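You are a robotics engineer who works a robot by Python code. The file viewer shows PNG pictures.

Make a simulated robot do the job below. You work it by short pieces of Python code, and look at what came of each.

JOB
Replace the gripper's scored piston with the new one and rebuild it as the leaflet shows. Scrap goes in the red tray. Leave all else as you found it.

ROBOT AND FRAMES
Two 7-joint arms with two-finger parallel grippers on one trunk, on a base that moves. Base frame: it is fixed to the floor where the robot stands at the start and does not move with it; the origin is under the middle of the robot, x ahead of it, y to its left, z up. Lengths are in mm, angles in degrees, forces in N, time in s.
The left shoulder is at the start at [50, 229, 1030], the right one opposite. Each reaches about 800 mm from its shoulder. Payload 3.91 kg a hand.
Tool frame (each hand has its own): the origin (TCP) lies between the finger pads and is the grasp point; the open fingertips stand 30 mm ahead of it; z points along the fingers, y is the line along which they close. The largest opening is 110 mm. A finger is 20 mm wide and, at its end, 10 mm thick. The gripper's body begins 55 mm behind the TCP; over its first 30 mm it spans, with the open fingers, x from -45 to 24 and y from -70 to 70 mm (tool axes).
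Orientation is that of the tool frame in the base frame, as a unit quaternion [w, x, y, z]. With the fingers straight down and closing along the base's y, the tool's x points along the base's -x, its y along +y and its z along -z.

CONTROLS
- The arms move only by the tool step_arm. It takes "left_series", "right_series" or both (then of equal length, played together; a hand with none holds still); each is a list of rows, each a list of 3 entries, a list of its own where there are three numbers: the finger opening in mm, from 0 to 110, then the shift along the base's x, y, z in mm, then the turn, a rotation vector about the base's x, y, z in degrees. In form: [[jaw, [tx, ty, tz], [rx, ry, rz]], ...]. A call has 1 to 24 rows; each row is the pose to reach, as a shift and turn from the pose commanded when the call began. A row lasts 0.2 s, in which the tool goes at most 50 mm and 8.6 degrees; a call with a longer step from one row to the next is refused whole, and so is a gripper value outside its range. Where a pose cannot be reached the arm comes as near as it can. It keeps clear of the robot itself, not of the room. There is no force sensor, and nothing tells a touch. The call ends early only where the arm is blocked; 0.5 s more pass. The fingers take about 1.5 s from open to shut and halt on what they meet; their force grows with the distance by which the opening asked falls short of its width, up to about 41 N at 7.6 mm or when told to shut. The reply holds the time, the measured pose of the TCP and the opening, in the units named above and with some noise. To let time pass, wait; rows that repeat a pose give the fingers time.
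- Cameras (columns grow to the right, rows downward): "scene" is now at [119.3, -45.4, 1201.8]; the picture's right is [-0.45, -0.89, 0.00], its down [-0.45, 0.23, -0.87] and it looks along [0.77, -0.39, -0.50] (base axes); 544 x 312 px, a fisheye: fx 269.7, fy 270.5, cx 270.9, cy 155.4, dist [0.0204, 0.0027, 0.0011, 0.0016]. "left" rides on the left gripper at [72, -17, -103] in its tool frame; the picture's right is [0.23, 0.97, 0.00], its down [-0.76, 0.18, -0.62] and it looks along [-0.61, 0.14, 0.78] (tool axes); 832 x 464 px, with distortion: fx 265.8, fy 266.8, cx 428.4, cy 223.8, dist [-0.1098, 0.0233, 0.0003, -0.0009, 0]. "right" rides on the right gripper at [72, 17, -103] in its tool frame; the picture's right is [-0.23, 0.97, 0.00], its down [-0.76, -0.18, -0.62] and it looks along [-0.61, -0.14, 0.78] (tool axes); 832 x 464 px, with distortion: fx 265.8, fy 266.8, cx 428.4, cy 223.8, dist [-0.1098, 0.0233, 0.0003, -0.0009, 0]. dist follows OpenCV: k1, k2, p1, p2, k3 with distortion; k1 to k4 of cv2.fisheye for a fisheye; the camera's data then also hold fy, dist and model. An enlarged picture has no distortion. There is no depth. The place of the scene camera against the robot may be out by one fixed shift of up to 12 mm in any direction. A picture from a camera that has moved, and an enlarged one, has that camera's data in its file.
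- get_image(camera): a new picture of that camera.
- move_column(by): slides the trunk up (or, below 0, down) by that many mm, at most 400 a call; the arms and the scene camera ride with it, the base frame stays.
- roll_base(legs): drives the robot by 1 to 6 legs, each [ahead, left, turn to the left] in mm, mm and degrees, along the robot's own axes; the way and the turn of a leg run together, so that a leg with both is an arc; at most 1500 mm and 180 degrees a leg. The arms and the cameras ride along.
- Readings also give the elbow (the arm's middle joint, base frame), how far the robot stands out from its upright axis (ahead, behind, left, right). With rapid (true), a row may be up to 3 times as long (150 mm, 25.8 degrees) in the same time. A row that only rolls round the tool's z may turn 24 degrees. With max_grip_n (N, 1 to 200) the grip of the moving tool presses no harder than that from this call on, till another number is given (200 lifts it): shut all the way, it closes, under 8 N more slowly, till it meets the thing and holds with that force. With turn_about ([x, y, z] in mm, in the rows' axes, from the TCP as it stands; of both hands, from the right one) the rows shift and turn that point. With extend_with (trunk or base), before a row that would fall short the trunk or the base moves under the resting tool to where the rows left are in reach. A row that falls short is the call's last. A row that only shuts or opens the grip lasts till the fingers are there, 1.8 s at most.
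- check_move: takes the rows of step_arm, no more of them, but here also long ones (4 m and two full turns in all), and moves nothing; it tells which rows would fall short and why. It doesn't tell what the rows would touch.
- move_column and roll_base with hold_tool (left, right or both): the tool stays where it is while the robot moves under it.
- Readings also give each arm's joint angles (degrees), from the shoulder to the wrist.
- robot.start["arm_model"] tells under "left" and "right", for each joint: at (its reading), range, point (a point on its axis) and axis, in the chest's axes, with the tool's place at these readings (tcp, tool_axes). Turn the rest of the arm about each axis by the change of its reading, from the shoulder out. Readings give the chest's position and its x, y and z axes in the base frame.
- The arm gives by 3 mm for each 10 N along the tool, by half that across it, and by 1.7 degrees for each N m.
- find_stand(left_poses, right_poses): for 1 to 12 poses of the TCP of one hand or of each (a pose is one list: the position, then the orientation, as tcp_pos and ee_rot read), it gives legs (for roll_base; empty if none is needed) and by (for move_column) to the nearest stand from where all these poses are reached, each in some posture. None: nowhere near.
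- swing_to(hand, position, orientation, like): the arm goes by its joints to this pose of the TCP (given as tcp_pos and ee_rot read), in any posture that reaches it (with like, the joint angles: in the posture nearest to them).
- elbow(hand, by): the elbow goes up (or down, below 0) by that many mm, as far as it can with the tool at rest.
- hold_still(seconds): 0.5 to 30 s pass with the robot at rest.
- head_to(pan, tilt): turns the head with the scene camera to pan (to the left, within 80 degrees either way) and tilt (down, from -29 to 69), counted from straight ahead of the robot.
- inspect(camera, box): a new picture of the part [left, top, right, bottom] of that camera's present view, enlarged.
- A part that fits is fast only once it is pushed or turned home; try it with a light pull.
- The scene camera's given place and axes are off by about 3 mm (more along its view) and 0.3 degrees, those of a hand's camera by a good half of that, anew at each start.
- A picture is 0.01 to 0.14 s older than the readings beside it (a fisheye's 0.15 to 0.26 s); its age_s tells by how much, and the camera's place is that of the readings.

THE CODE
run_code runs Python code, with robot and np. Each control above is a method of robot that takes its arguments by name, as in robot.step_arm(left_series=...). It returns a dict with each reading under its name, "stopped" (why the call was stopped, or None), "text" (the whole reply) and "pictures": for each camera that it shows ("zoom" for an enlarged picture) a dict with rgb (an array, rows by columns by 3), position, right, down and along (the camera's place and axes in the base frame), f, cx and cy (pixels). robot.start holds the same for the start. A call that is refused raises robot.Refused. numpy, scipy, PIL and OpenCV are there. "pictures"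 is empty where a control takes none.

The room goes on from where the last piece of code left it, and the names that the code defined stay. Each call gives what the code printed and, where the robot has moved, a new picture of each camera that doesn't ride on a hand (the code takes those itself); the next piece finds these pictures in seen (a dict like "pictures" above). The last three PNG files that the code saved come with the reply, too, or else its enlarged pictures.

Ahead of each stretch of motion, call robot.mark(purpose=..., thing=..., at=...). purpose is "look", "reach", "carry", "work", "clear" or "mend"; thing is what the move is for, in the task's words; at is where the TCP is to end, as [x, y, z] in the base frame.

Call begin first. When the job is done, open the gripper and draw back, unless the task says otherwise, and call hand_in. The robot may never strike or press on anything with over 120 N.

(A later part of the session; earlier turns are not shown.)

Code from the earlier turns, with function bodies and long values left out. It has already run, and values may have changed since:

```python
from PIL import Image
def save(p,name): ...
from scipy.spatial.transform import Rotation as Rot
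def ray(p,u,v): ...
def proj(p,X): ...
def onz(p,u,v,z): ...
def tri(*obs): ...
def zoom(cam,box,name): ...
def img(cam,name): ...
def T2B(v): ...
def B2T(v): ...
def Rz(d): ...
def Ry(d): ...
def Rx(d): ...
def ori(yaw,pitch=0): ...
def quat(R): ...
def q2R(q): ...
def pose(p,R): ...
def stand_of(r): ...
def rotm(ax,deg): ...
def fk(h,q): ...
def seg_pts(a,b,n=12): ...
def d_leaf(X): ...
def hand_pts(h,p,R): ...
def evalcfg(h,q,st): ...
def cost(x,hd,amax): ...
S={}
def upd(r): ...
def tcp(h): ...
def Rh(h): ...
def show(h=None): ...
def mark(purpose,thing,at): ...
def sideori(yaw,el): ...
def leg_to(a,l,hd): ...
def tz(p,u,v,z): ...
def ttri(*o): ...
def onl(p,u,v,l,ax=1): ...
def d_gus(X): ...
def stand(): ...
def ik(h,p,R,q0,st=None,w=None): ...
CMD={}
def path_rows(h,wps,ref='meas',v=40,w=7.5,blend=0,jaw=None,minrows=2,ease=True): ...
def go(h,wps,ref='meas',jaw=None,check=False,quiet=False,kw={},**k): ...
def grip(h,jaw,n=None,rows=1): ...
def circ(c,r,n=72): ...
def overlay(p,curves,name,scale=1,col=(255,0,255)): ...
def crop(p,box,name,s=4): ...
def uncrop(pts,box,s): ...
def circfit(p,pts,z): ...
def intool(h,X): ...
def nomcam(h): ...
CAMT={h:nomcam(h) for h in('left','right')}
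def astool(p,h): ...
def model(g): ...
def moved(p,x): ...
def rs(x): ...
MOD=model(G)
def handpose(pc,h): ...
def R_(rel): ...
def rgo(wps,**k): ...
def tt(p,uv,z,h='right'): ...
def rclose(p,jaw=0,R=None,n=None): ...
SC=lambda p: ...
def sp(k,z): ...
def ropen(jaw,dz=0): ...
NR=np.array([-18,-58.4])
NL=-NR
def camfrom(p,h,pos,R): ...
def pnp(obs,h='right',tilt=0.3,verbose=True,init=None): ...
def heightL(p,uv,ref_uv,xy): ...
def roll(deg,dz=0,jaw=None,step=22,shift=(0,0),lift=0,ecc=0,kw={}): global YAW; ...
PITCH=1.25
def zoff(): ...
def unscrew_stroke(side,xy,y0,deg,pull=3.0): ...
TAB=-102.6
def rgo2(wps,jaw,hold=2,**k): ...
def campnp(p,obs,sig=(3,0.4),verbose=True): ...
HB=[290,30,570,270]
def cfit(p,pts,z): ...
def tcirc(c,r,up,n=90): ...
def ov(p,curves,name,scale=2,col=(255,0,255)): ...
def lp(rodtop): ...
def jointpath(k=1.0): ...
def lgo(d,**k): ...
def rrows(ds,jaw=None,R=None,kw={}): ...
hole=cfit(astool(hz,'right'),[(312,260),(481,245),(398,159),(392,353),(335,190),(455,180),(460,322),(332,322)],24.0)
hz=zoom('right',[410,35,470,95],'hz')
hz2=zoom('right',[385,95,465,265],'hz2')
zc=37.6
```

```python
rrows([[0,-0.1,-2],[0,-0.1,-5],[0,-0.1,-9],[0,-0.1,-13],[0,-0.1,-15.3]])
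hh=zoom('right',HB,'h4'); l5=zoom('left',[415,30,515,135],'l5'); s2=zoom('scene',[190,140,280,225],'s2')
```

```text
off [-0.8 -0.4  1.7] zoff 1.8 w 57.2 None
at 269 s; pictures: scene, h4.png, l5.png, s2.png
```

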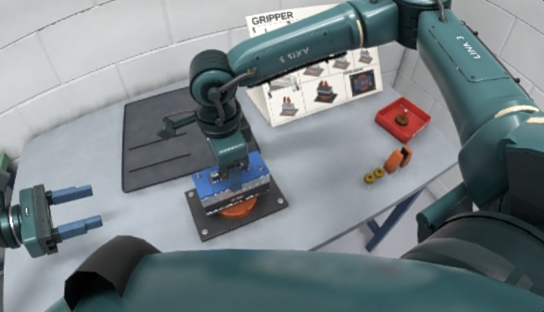

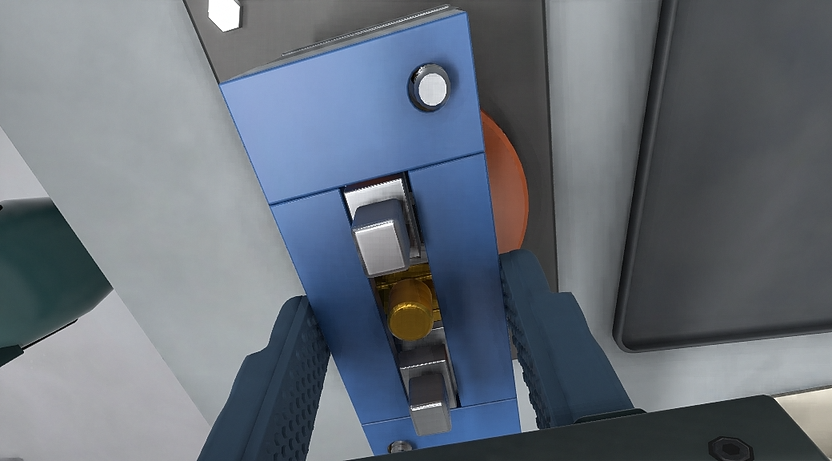

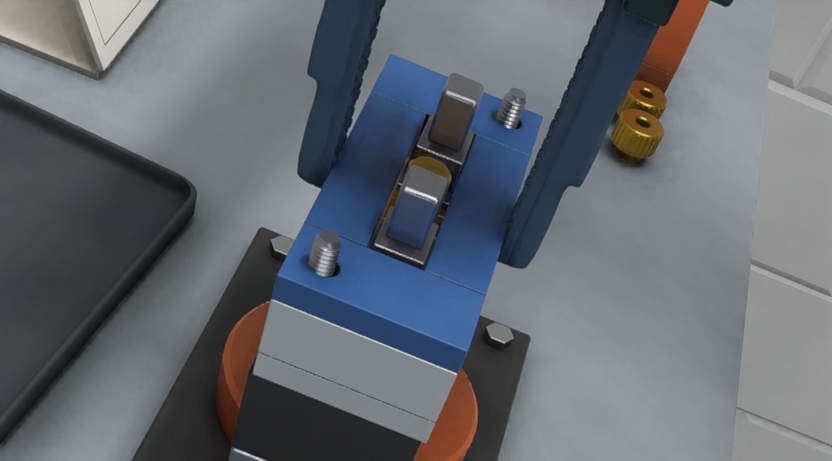

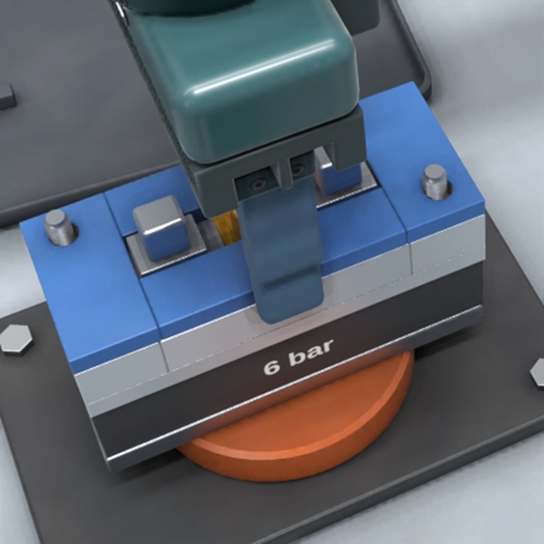

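```python
mark('clear','cover',CMD['right'][0]+[0,0,36])
ropen(72,dz=1.6)
RD=ori(-90)
mark('reach','left knurled nut',sp('nutL',TAB+37))
rgo2([(CMD['right'][0]+[0,0,36],RD,22),(R_([-45,-140,62]),RD),(R_([-89,-292,5]),RD),(sp('nutL',-35),RD,28),(sp('nutL',TAB+37),RD,13)],jaw=36,hold=3,v=42)
NB=[360,120,500,250]
hh=zoom('right',NB,'h4')
```

```text
open 72.1 off [-1.1 -0.5 -0.4] None
right tcp [ 679.  -374.1  835.3] z [-0.003, -0.001, -1.0] y [1.0, -0.001, -0.003] w 36.0 q [89.5, 84.3, -120.4, 116.5, -104.9, 62.7, -55.4] elb [ 450. -507. 1168.]
t 272.2 stop None base [366.8  28.2] -1.4 chest z 1177.0
  rows 14 off [ 0.8 -0.8 -0.3]
at 272 s; pictures: scene, h4.png
```

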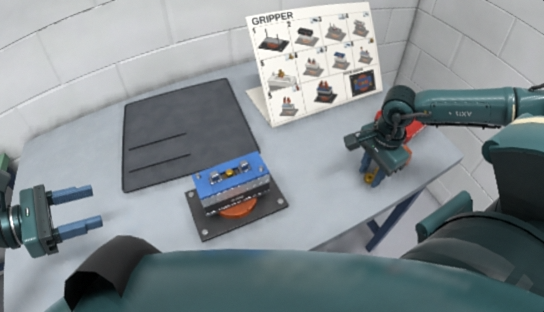

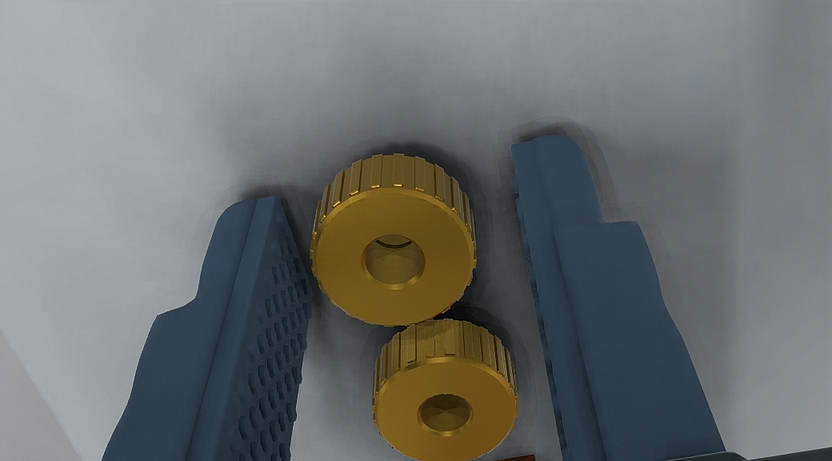

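```python
print(tt(hh,(393,262),20.3))
rclose(CMD['right'][0]+[-1.3,-0.3,0])
ng=zoom('right',NB,'h2')
if 22<S['right_width']<26:
    mark('carry','left knurled nut',R_([*NL,50]))
    rgo([(sp('nutL',-35),RD,16),(R_([-84,-285,10]),ori(-82)),(R_([-40,-130,76]),ori(-25)),(R_([NL[0]-3,NL[1]-12,76]),ori(45)),(R_([NL[0]+0.2,NL[1],68]),ori(58),16),(R_([NL[0]+0.2,NL[1],51]),ori(58),9)],v=42,w=8.1)
    YAW=58
    hh=zoom('right',[330,60,530,270],'h4'); l5=zoom('left',[420,50,480,110],'l5'); s2=zoom('scene',[180,150,220,190],'s2')
```

```text
[-0.74 -2.31 20.3 ]
width 24.0 off [ 1.1 -0.5 -0.9] None t 272.8
right tcp [787.3 -12.5 951.9] z [0.003, -0.003, -1.0] y [-0.846, 0.533, -0.004] w 23.9 q [95.5, 20.1, -103.1, 100.1, -87.0, 78.2, -159.9] elb [ 705. -295. 1203.]
t 278.0 stop None base [366.8  28.2] -1.4 chest z 1180.5
  rows 24 off target [ 0.9  0.4 -0.3] rot [-0.2 -0.1 -0.2]
at 278 s; pictures: scene, h4.png, l5.png, s2.png
```

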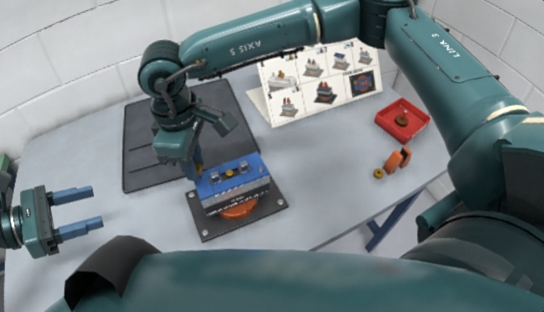

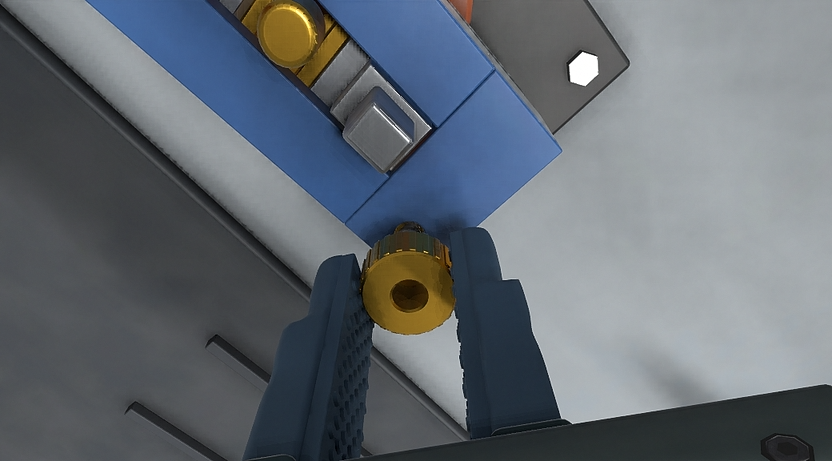

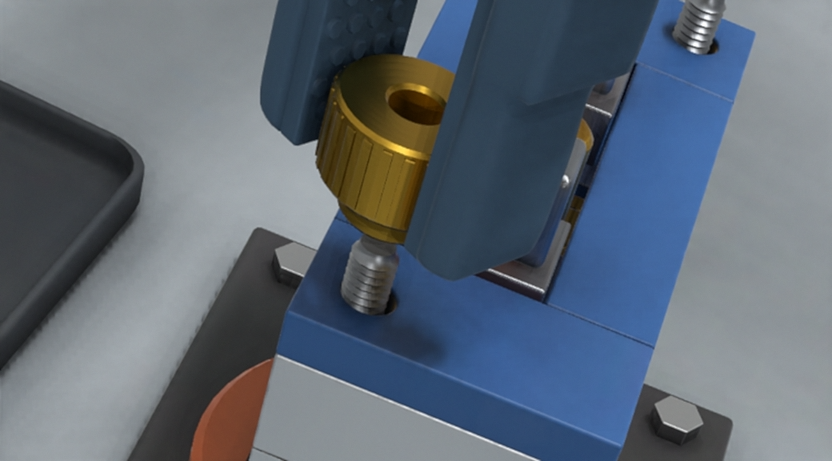

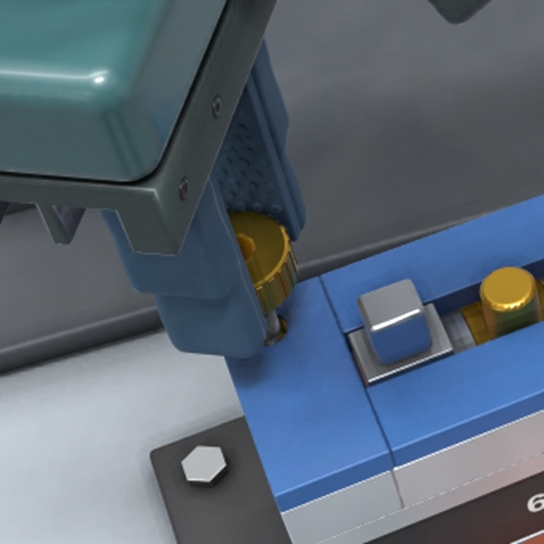

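```python
COV=np.array([-0.6,-0.45,0])
def cv_(k): return MOD[k]+COV
pH,RH=pnp([(hh,cv_('covFL'),562,152),(hh,cv_('cseamFL'),495,68),(hh,cv_('cseamBL'),345,222),(hh,'boltFL',583,68)],tilt=0.15)
nin=tt(hh,(409,295),20.3); print('nut in hand',nin,'nut minus stud',(pH+RH@nin)[:2]-NL)
hz=zoom('right',[405,140,455,185],'hz')
```

```text
hand [18.36 59.15 51.3 ] minus cmd [0.16 0.75 0.3 ] rot [-0.04 -0.16  0.3 ] res [0.1, -2.1, 1.2, 0.9, -0.8, 0.8, -1.0, 0.6]
nut in hand [-0.29 -0.24 20.3 ] nut minus stud [0.77 0.85]
at 278 s; pictures: hz.png
```

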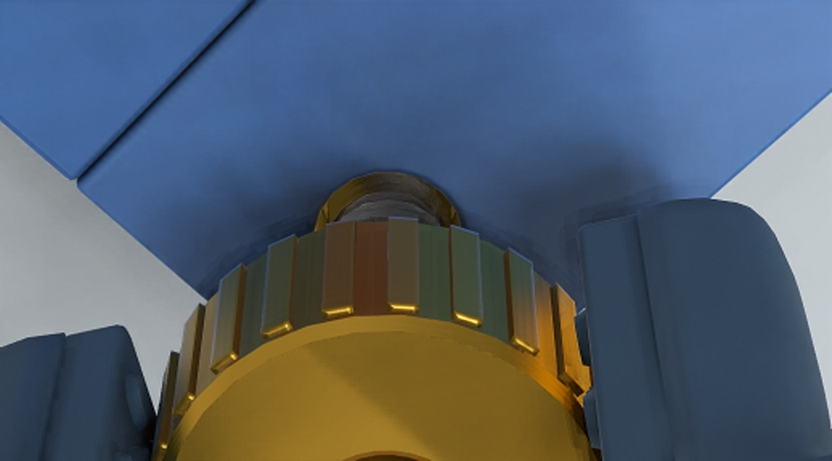

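```python
mark('work','left knurled nut',CMD['right'][0]+[-0.5,-0.6,-11])
rrows([[-0.4,-0.5,-1.5],[-0.5,-0.6,-4],[-0.5,-0.6,-6.5],[-0.5,-0.6,-9],[-0.5,-0.6,-10.8]])
hh=zoom('right',[330,60,530,270],'h4'); l5=zoom('left',[420,50,480,110],'l5')
```

```text
off [ 0.2 -0.2  2. ] zoff 2.1 w 23.9 None
at 279 s; pictures: scene, h4.png, l5.png
```

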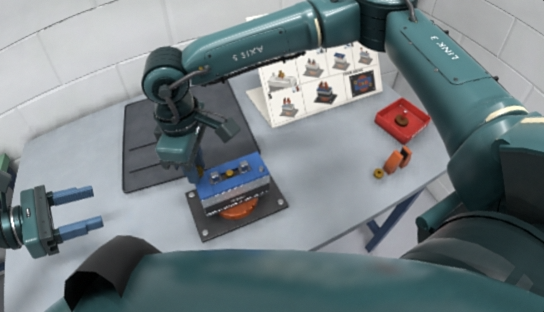

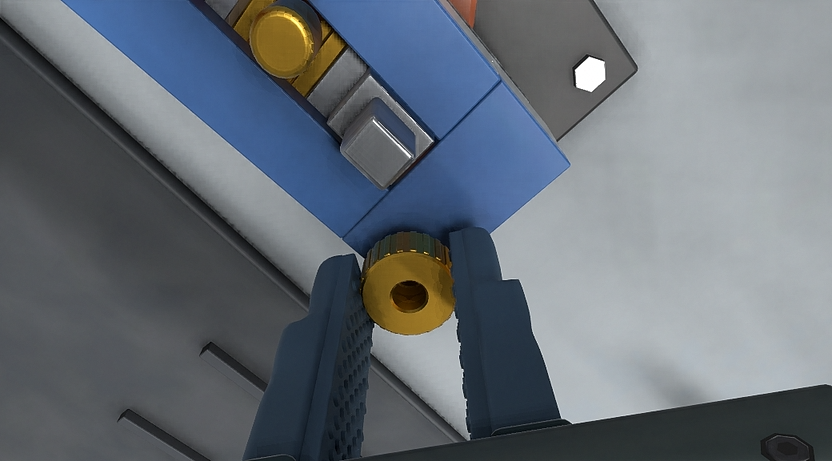

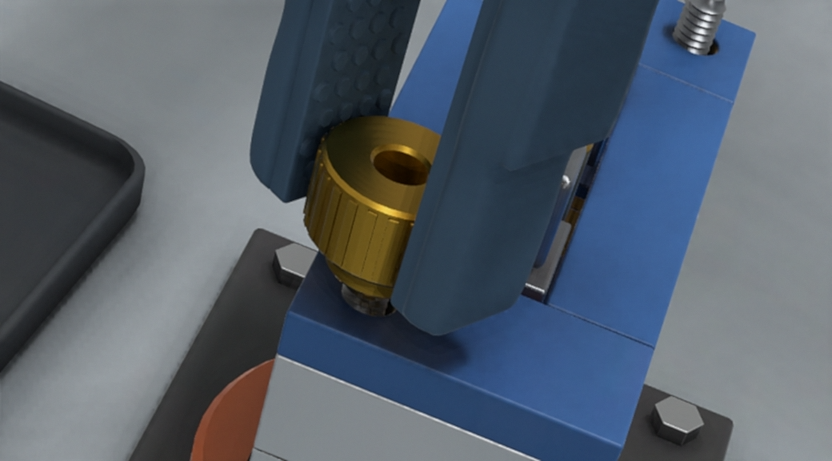

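```python
lc=campnp(l5,[(cv_('covFR'),755,33),(cv_('cseamFL'),653,347),(cv_('covBL'),288,311),('boltFR',678,415),(cv_('cseamFR'),735,100)])
def zon(c,uv,xy):
    o,d=ray(c,*uv); s=((np.array(xy)-o[:2])@d[:2])/(d[:2]@d[:2]); return (o+s*d).round(2)
print('nut top',zon(lc,(403,165),NL))
roll(-320,dz=-1.1,step=20); TIGHT={'L':320,'R':0}
print(zoff())
hh=zoom('right',NB,'h4'); l6=zoom('left',[420,50,480,110],'l6')
```

```text
cam [-0.03  2.42  1.06 -0.23  0.13 -0.08] res [0.3, -0.6, 1.8, 0.6, -1.0, -0.8, 0.8, -0.9, -1.8, 1.6]
nut top [18.05 58.4  21.94]
roll -320 w 23.9 off [1.  1.9 2.2] rot [-0.1 -0.1  0.1] j7 159.2 None t 283.0
2.2999999999999545
at 283 s; pictures: scene, h4.png, l6.png
```

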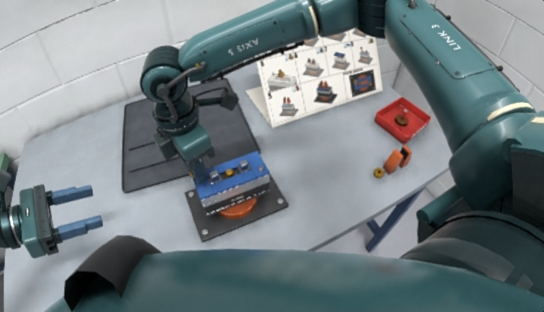

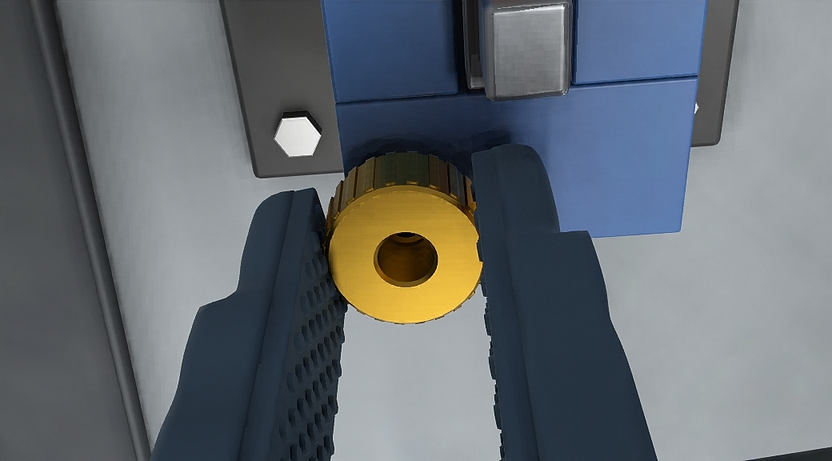

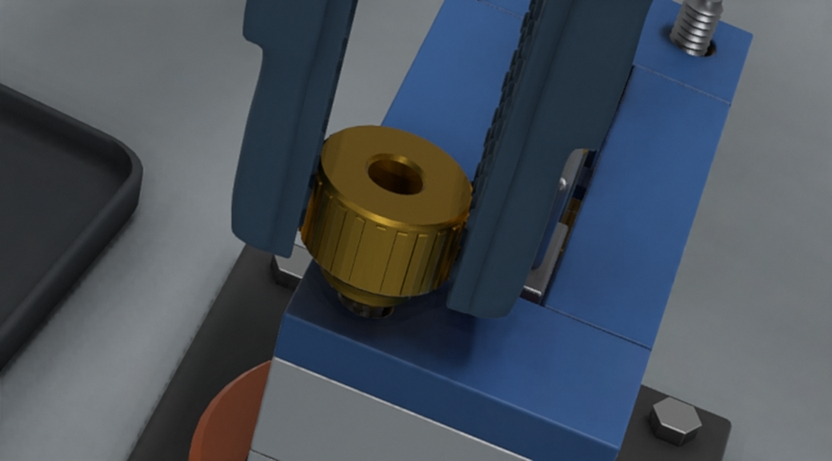

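```python
def screw_stroke(side,xy,y0,deg):
    h=max(0,5.1-PITCH*TIGHT[side]/360)
    ropen(30.5)
    tg=R_([xy[0],xy[1],37.8+h]); d=tg-CMD['right'][0]
    roll(y0-YAW,dz=d[2],shift=d[:2],lift=15,step=23)
    rclose(CMD['right'][0])
    a_=robot.inspect(camera='right',box=NB)['pictures']['zoom']
    roll(-deg,dz=-min(h,PITCH*deg/360)-0.3,step=21); TIGHT[side]+=deg
    b_=robot.inspect(camera='right',box=NB)['pictures']['zoom']
    print('  turned',TIGHT[side],'z off',round(zoff(),2)); return a_,b_
xyL=NL+[0.0,0.0]
for i in range(3): ka,kb=screw_stroke('L',xyL,60,324)
save(ka,'h2.png'); save(kb,'h3.png'); l6=zoom('left',[420,50,480,110],'l6')
```

```text
open 30.7 off [-0.9  0.9 -0.7] None
roll 322 w 30.7 off [ 0.3  1.5 -1.6] rot [-0.1  0.1  0.3] j7 -162.3 None t 286.9
width 23.7 off [0.4 0.3 0.3] None t 287.5
roll -324 w 23.7 off [ 0.1  0.3 -0.3] rot [-0.3 -0.   0.1] j7 161.8 None t 291.3
  turned 644 z off -0.46
open 30.8 off [ 0.2  0.3 -0.3] None
roll 324 w 30.8 off [-0.4  0.1 -2.5] rot [ 0.  -0.1  0.3] j7 -162.4 None t 295.7
width 23.5 off [-0.2 -0.1 -2.5] None t 296.2
roll -324 w 23.4 off [ 0.7 -0.1 -0.4] rot [-0.  -0.2  0. ] j7 161.9 None t 300.0
  turned 968 z off -0.44
open 30.4 off [0.6 0.2 0.4] None
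roll 324 w 30.4 off [-0.3  0.1 -0.3] rot [0.1 0.1 0.2] j7 -162.5 None t 304.2
width 23.5 off [-0.2  0.1 -0.2] None t 304.7
roll -324 w 23.4 off [ 0.1 -0.3 -0.6] rot [-0.1  0.2 -0.1] j7 161.8 None t 308.6
  turned 1292 z off 0.14
at 309 s; pictures: scene, h2.png, h3.png, l6.png
```

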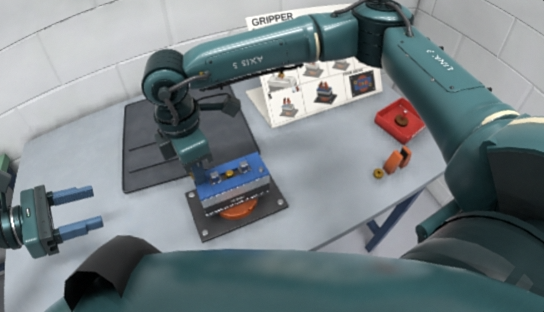

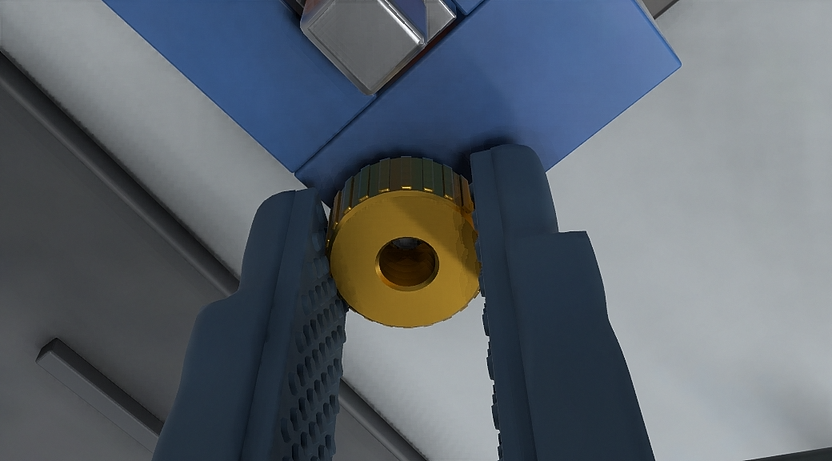

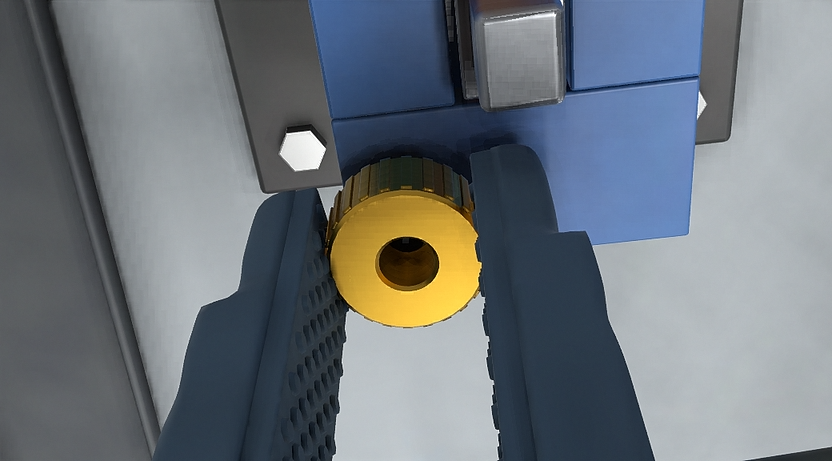

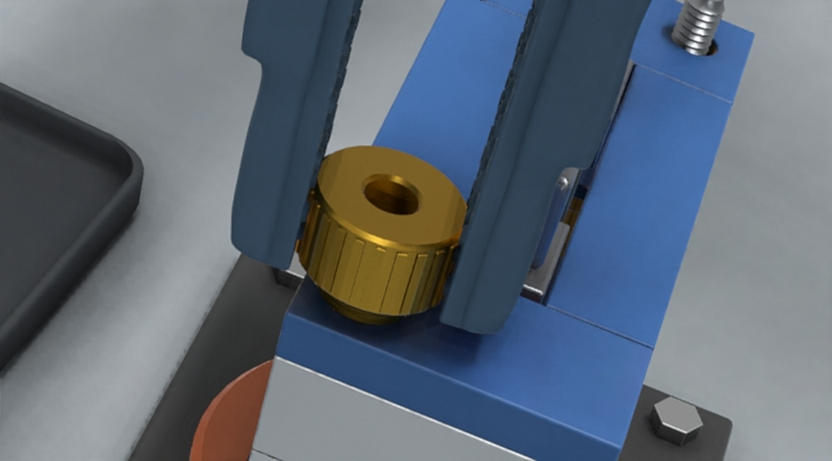

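```python
print('nut top',zon(lc,(391+1,194-1),NL))
ka,kb=screw_stroke('L',xyL,60,190)
save(ka,'h2.png'); save(kb,'h3.png'); l6=zoom('left',[420,50,480,110],'l6')
def yawres():
    p=robot.get_image(camera='right')['pictures']['right']; R=np.stack([p['right'],p['down'],p['along']],1)@CAMT['right'][1].T
    return round(Rot.from_matrix(R@CMD['right'][1].T).as_rotvec(degrees=True)[2],2)
print('yaw lag',yawres())
```

```text
nut top [18.49 58.45 17.35]
open 30.4 off [0.1 0.2 0.3] None
roll 324 w 30.4 off [ 1.1 -0.4  0.3] rot [ 0.3 -0.   0.2] j7 -162.6 None t 312.7
width 23.7 off [ 0.9 -0.2  0.2] None t 313.6
roll -190 w 23.8 off [-1.  -1.1  0.2] rot [0.1 0.1 0.5] j7 27.3 None t 316.3
  turned 1482 z off -0.3
yaw lag 0.61
at 316 s; pictures: scene, h2.png, h3.png, l6.png
```

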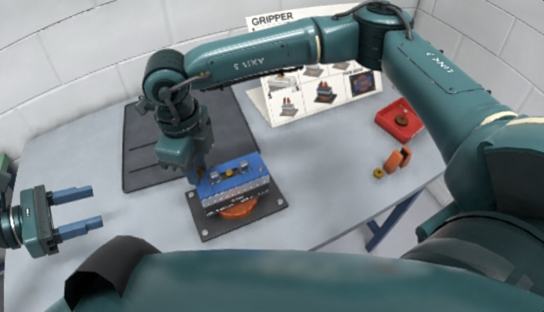

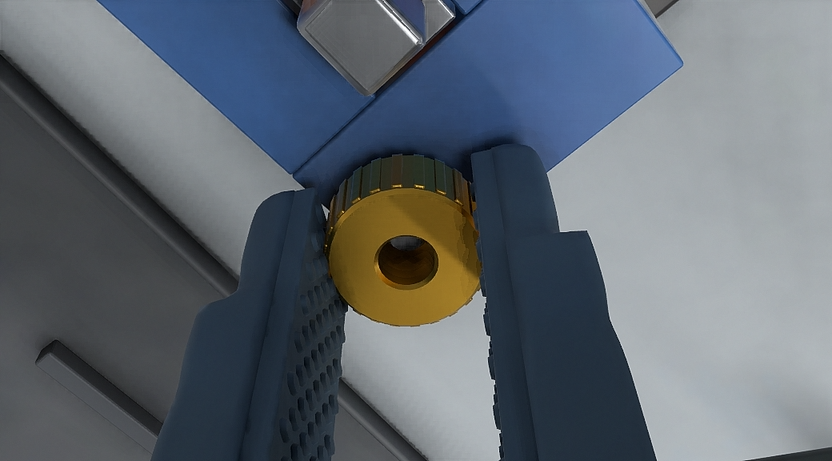

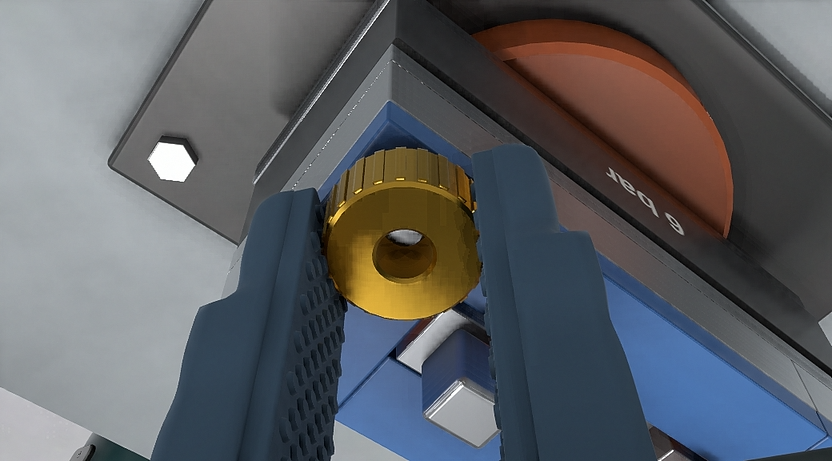

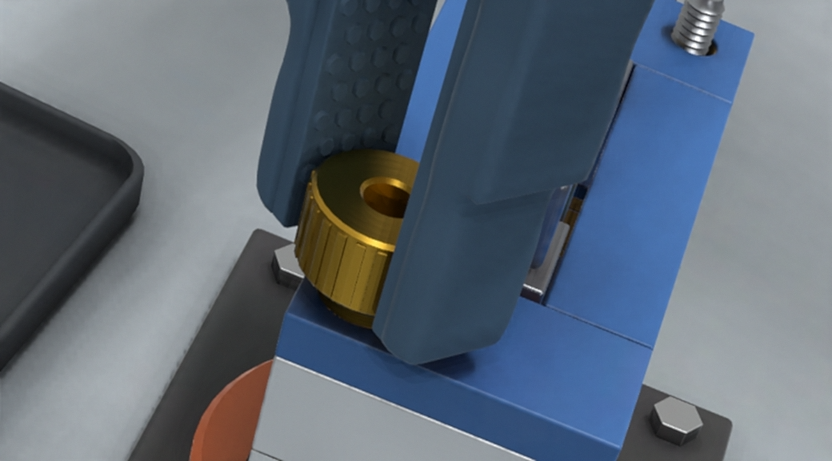

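```python
KB=[405,150,455,210]; LK=[435,70,465,100]
k0=zoom('right',KB,'k0'); m0=zoom('left',LK,'m0')
roll(-37,step=10); print('yaw lag',yawres())
k1=zoom('right',KB,'k1'); m1=zoom('left',LK,'m1')
def side(ps,name,box=None):
    ims=[Image.fromarray(p['rgb']).crop(box) if box else Image.fromarray(p['rgb']) for p in ps]
    im=Image.new('RGB',(sum(i.width for i in ims),ims[0].height)); x=0
    for i in ims: im.paste(i,(x,0)); x+=i.width
    im.save(name+'.png')
side([k0,k1],'c1',(180,0,650,461)); side([m0,m1],'c2',(200,0,650,461))
```

```text
roll -37 w 23.7 off [-0.9 -0.6  0.7] rot [ 0.1 -0.  -0.1] j7 64.7 None t 318.2
yaw lag 0.24
at 318 s; pictures: scene, m1.png, c1.png, c2.png
```

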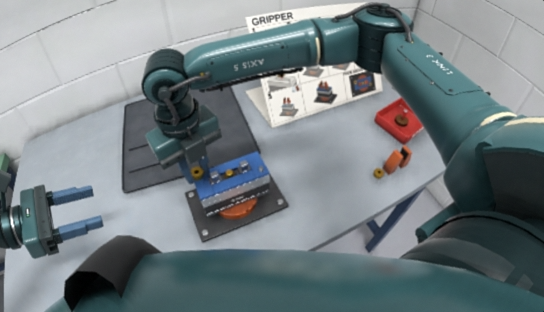

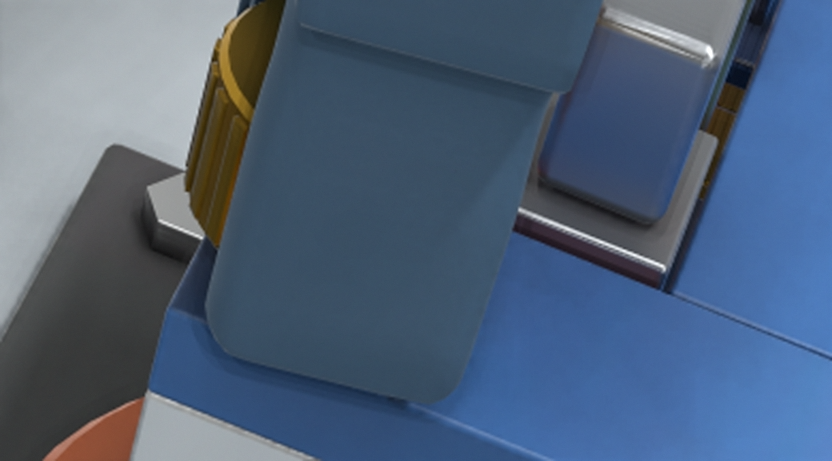

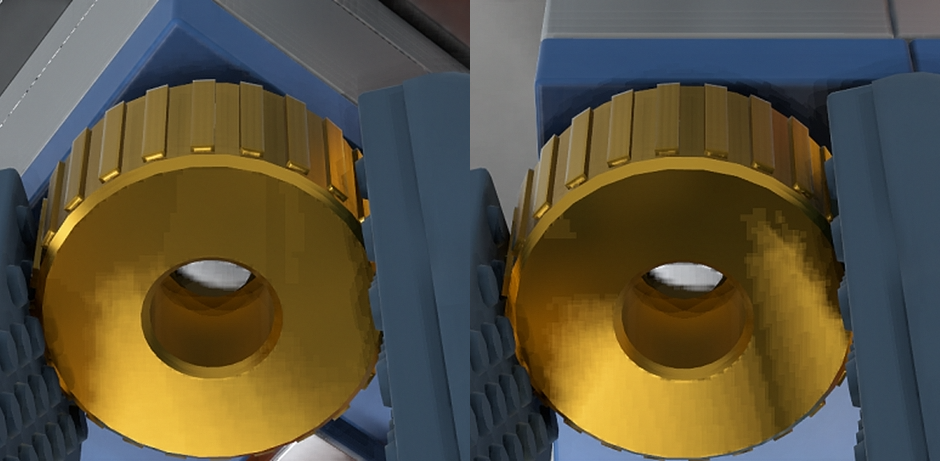

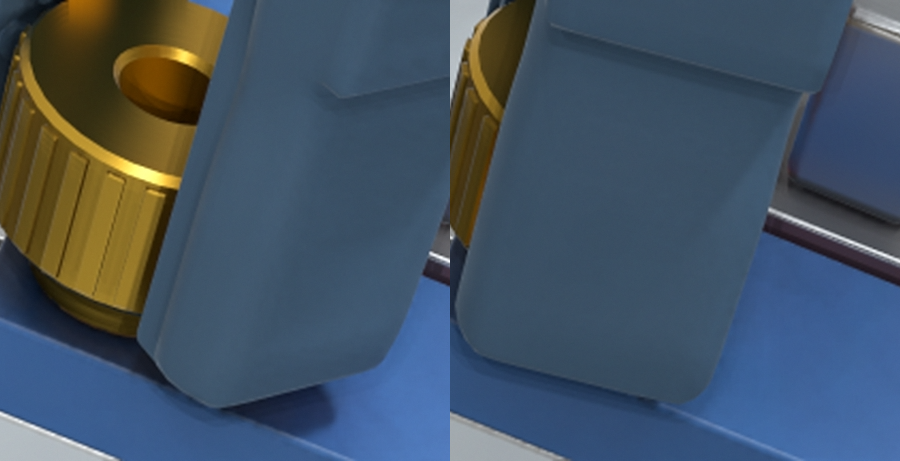

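```python
def ribang(p,pts,cen):
    c=tt(p,cen,20.5); return np.round([np.degrees(np.arctan2(*(tt(p,uv,21.8)-c)[1::-1])) for uv in pts],1)
o_=lambda l:[(u+180,v) for u,v in l]
print(ribang(k0,o_([(75,203),(108,175),(153,158),(203,150),(252,153),(298,167),(338,195)]),(212+180,318)))
print(ribang(k1,o_([(73,211),(106,183),(148,163),(196,153),(244,155),(290,168),(334,193)]),(213+180,320)))
roll(-9,step=5); print('yaw lag',yawres())
k2=zoom('right',KB,'k2'); side([k1,k2],'c1',(180,0,650,461))
```

```text
[-34.9 -20.5  -5.2  10.7  25.9  41.1  57.1]
[-37.1 -22.5  -7.4   8.1  23.2  38.4  54.9]
roll -9 w 23.4 off [-0.7 -0.4  0.6] rot [-0.  -0.2  0.5] j7 73.2 None t 319.1
yaw lag 0.8
at 319 s; pictures: scene, k2.png, c1.png
```

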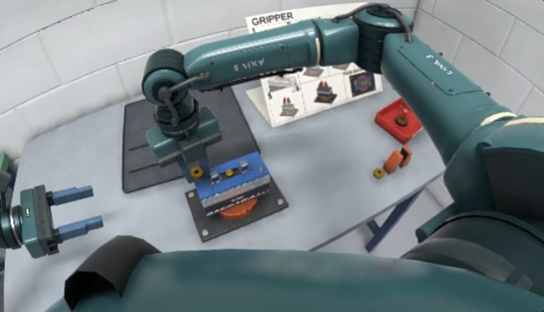

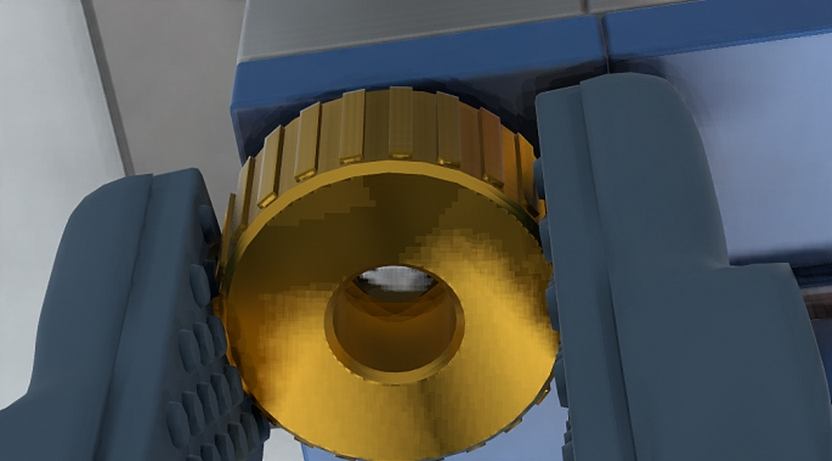

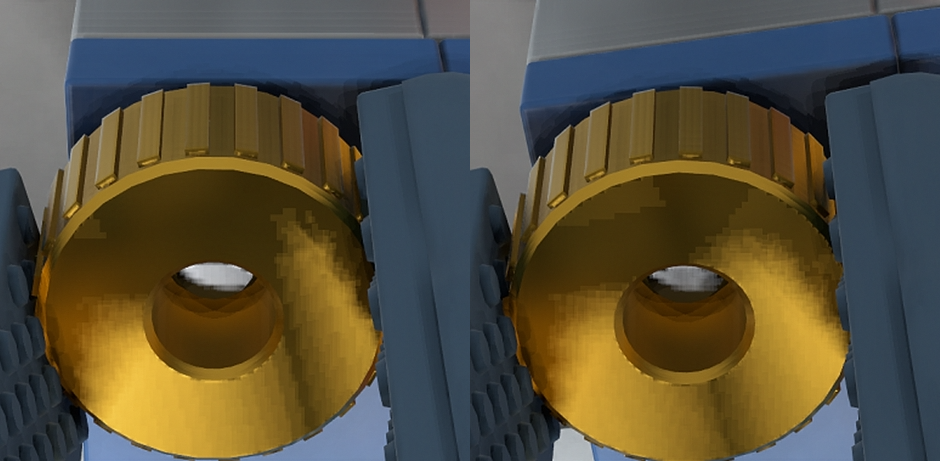

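```python
mark('clear','left knurled nut',CMD['right'][0]+[0,0,25])
ropen(30.5)
mark('reach','right knurled nut',sp('nutR',TAB+37))
p0=CMD['right'][0]
rgo2([(p0+[0,0,26],ori(YAW),16),(R_([-45,-140,68]),ori(-125)),(R_([-89,-320,15]),ori(-92)),(sp('nutR',-30)+[-0.7,0,0],RD,28),(sp('nutR',TAB+37)+[-0.7,0,0],RD,13)],jaw=36,hold=2,v=42)
YAW=-90
hh=zoom('right',NB,'h4')
```

```text
open 30.5 off [-0.  -1.8 -0.4] None
right tcp [ 679.7 -407.4  835.1] z [-0.003, -0.001, -1.0] y [1.0, 0.001, -0.003] w 36.3 q [72.4, 87.4, -102.3, 112.0, -102.8, 63.0, -63.6] elb [ 433. -511. 1165.]
t 324.2 stop None base [366.8  28.2] -1.4 chest z 1181.0
  rows 19 off [ 2.2 -0.1 -0.5]
at 324 s; pictures: scene, h4.png
```

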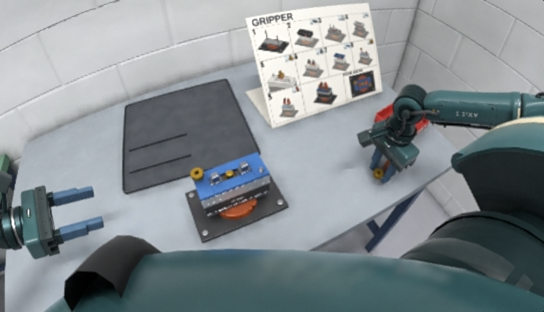

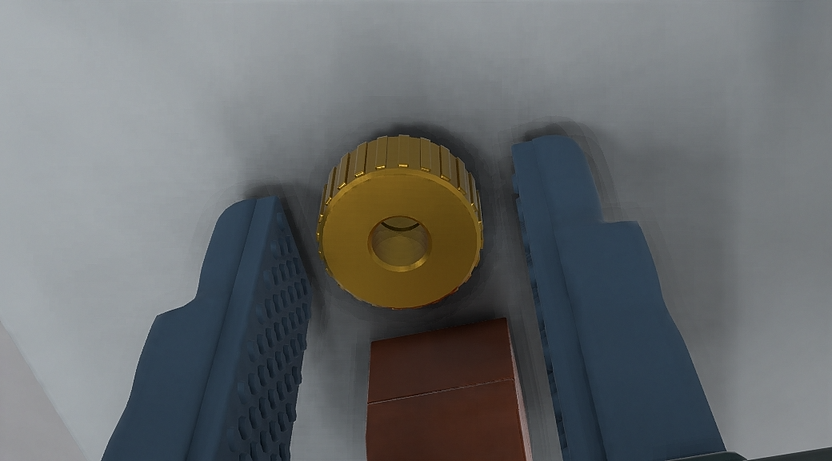

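```python
print(tt(hh,(400,243),20.3))
rclose(CMD['right'][0]+[-0.4,1.7,0])
ng=zoom('right',NB,'h2')
if 22<S['right_width']<26:
    mark('carry','right knurled nut',R_([*NR,51]))
    rgo([(sp('nutR',-35),RD,16),(R_([-84,-318,10]),ori(-82)),(R_([-45,-180,74]),ori(-20)),(R_([NR[0]-3,NR[1]-12,74]),ori(42)),(R_([NR[0],NR[1]-0.4,66]),ori(53),16),(R_([NR[0],NR[1]-0.4,50.5]),ori(53),9)],v=42,w=8.1)
    YAW=53
    hh=zoom('right',[330,60,530,270],'h4'); l5=zoom('left',[455,30,515,90],'l5'); s2=zoom('scene',[240,140,280,180],'s2')
```

```text
[ 2.33 -0.44 20.3 ]
width 23.7 off [ 1.3 -0.  -0.5] None t 324.7
right tcp [ 750.5 -127.8  951.5] z [-0.003, 0.0, -1.0] y [-0.797, 0.604, 0.002] w 23.3 q [85.3, 44.2, -91.8, 117.4, -95.3, 87.2, -160.5] elb [ 642. -406. 1158.]
t 329.7 stop None base [366.8  28.2] -1.4 chest z 1177.4
  rows 23 off target [ 0.3  2.3 -0.2] rot [ 0.1  0.1 -0.2]
at 330 s; pictures: scene, h4.png, l5.png, s2.png
```

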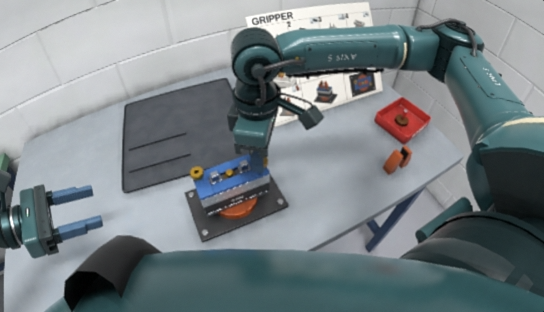

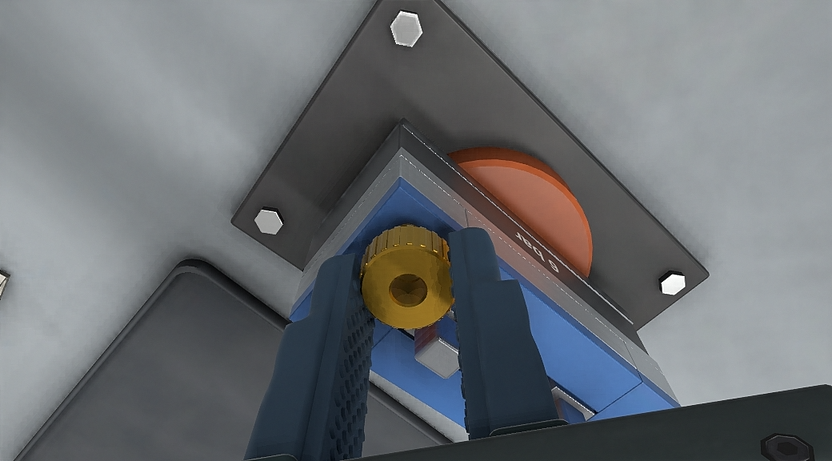

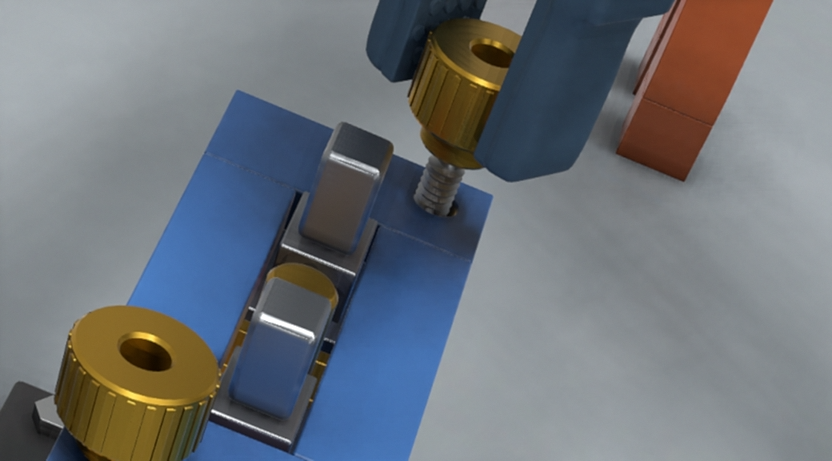

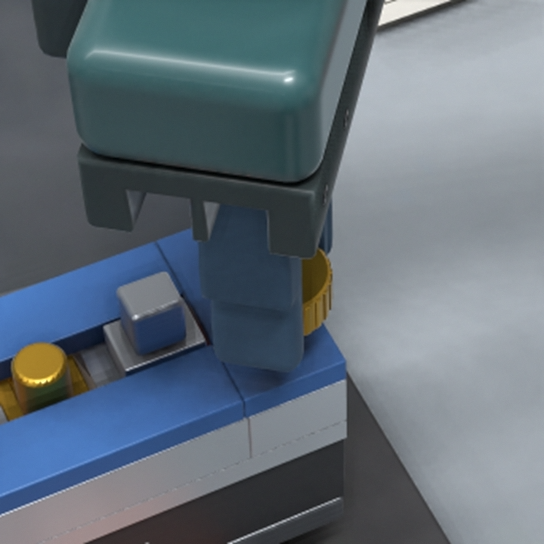

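```python
pH,RH=pnp([(hh,'boltFR',406,28),(hh,'boltBR',268,221),(hh,'boltFL',674,284),(hh,cv_('covFR'),400,192),(hh,cv_('cseamFL'),641,381)],tilt=0.15)
nin=tt(hh,(408,289),20.3); print('nut in hand',nin,'nut minus stud',(pH+RH@nin)[:2]-NR)
lcR=campnp(l5,[(cv_('covFR'),492,196),(cv_('covBR'),238,90),(cv_('cseamFR'),472,260),(cv_('cseamBR'),207,154),('nutL',145,351)])
print('nut top',onz(lcR,494,53,pH[2]-20.3),'stud foot',onz(lcR,433,203,0))
```

```text
hand [-18.75 -57.78  48.61] minus cmd [-0.75  1.02 -1.89] rot [ 0.17 -0.28 -0.08] res [-0.6, 1.8, 0.8, 0.7, -1.6, -0.5, -0.2, -2.8, 1.4, 1.8]
nut in hand [ 1.51 -0.07 20.3 ] nut minus stud [-1.51 -0.57]
cam [-3.82  5.49  3.39 -0.14 -0.17  0.36] res [1.5, -0.5, -0.2, 0.8, -0.5, 1.0, -1.6, -1.6, 0.8, 0.2]
nut top [-18.47 -57.52  28.31] stud foot [-18.18 -58.08   0.  ]
at 330 s; pictures: none, as the robot has not moved
```

```python
mark('work','right knurled nut',CMD['right'][0]+[0.7,0.2,-9])
rrows([[0.6,0.2,-0.8],[0.7,0.2,-2.5],[0.7,0.2,-5],[0.7,0.2,-7.3],[0.7,0.2,-8.8]])
l5=zoom('left',[455,30,515,90],'l5')
```

```text
off [0.3 2.  2.4] zoff 2.5 w 23.3 None
at 331 s; pictures: scene, l5.png
```

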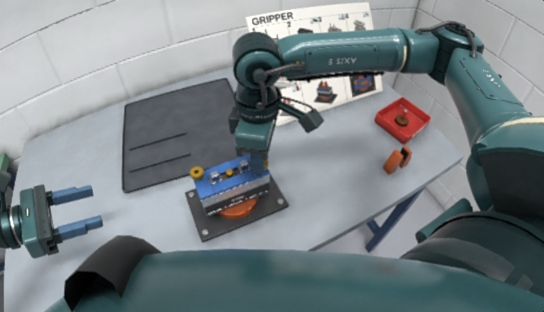

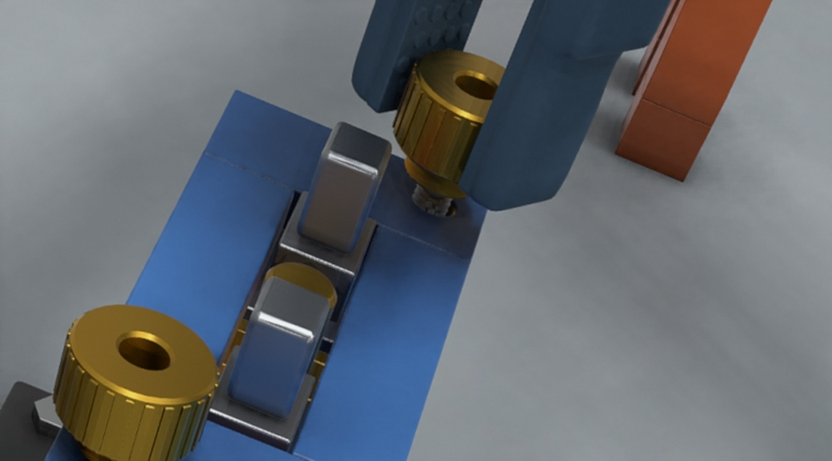

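```python
print('nut top',zon(lcR,(478+1,85+1),NR))
roll(-320,dz=-0.9,step=20,ecc=0.8); TIGHT['R']=320; print(zoff())
l6=zoom('left',[455,30,515,90],'l6')
```

```text
nut top [-18.13 -58.4   22.02]
roll -320 w 23.3 off [-0.5  1.4  2. ] rot [ 0.4 -0.2  0.3] j7 157.2 None t 334.7
1.9999999999998863
at 335 s; pictures: scene, l6.png
```

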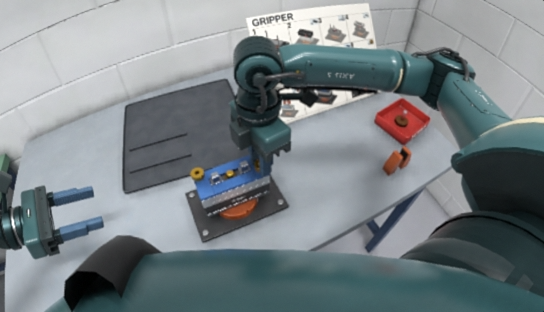

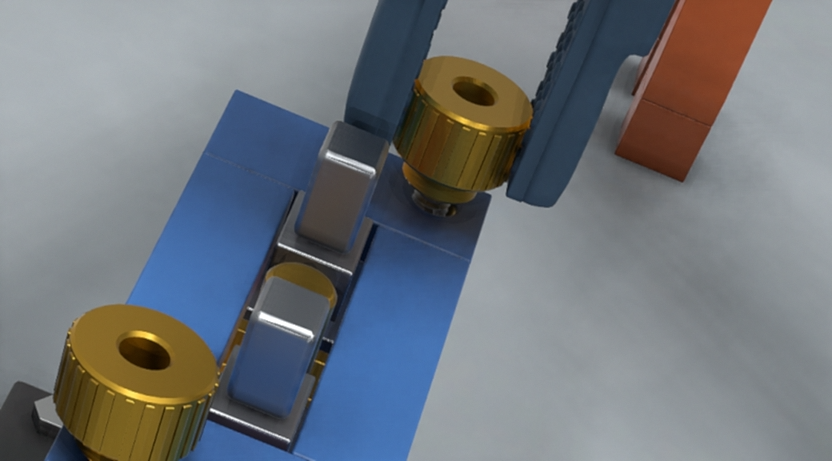

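```python
print('nut top',zon(lcR,(474+1,92+1),NR))
xyR=NR+[-0.2,-0.3]
for i in range(3): ka,kb=screw_stroke('R',xyR,52,324)
save(ka,'h2.png'); save(kb,'h3.png'); l6=zoom('left',[455,30,515,90],'l6')
```

```text
nut top [-17.9  -58.4   20.68]
open 30.3 off [ 2.4 -0.5  0.3] None
roll 319 w 30.3 off [-0.1 -0.8 -1.1] rot [ 0.1 -0.1  0.2] j7 -160.6 None t 338.7
width 24.0 off [-0.8  0.5  1.1] None t 339.3
roll -324 w 23.8 off [ 1.3 -0.4 -0.2] rot [-0.3 -0.  -0.4] j7 162.6 None t 343.1
  turned 644 z off 0.64
open 30.7 off [ 1.3  0.2 -0.7] None
roll 324 w 30.7 off [ 1.2 -0.2 -1.5] rot [0.2 0.1 0.4] j7 -161.0 None t 347.3
width 23.5 off [ 0.7  0.3 -1.3] None t 347.9
roll -324 w 23.5 off [-0.   0.9 -1.2] rot [0.  0.  0.2] j7 161.2 None t 351.7
  turned 968 z off -0.79
open 30.8 off [1.6 1.4 0.4] None
roll 324 w 30.8 off [ 0.9  0.7 -0. ] rot [-0.2  0.2  0.2] j7 -160.6 None t 355.8
width 23.6 off [ 0.4  1.  -0.1] None t 356.4
roll -324 w 23.6 off [-1.6  0.2 -0.1] rot [ 0.  -0.3 -0.2] j7 160.7 None t 360.2
  turned 1292 z off 0.89
at 360 s; pictures: scene, h2.png, h3.png, l6.png
```

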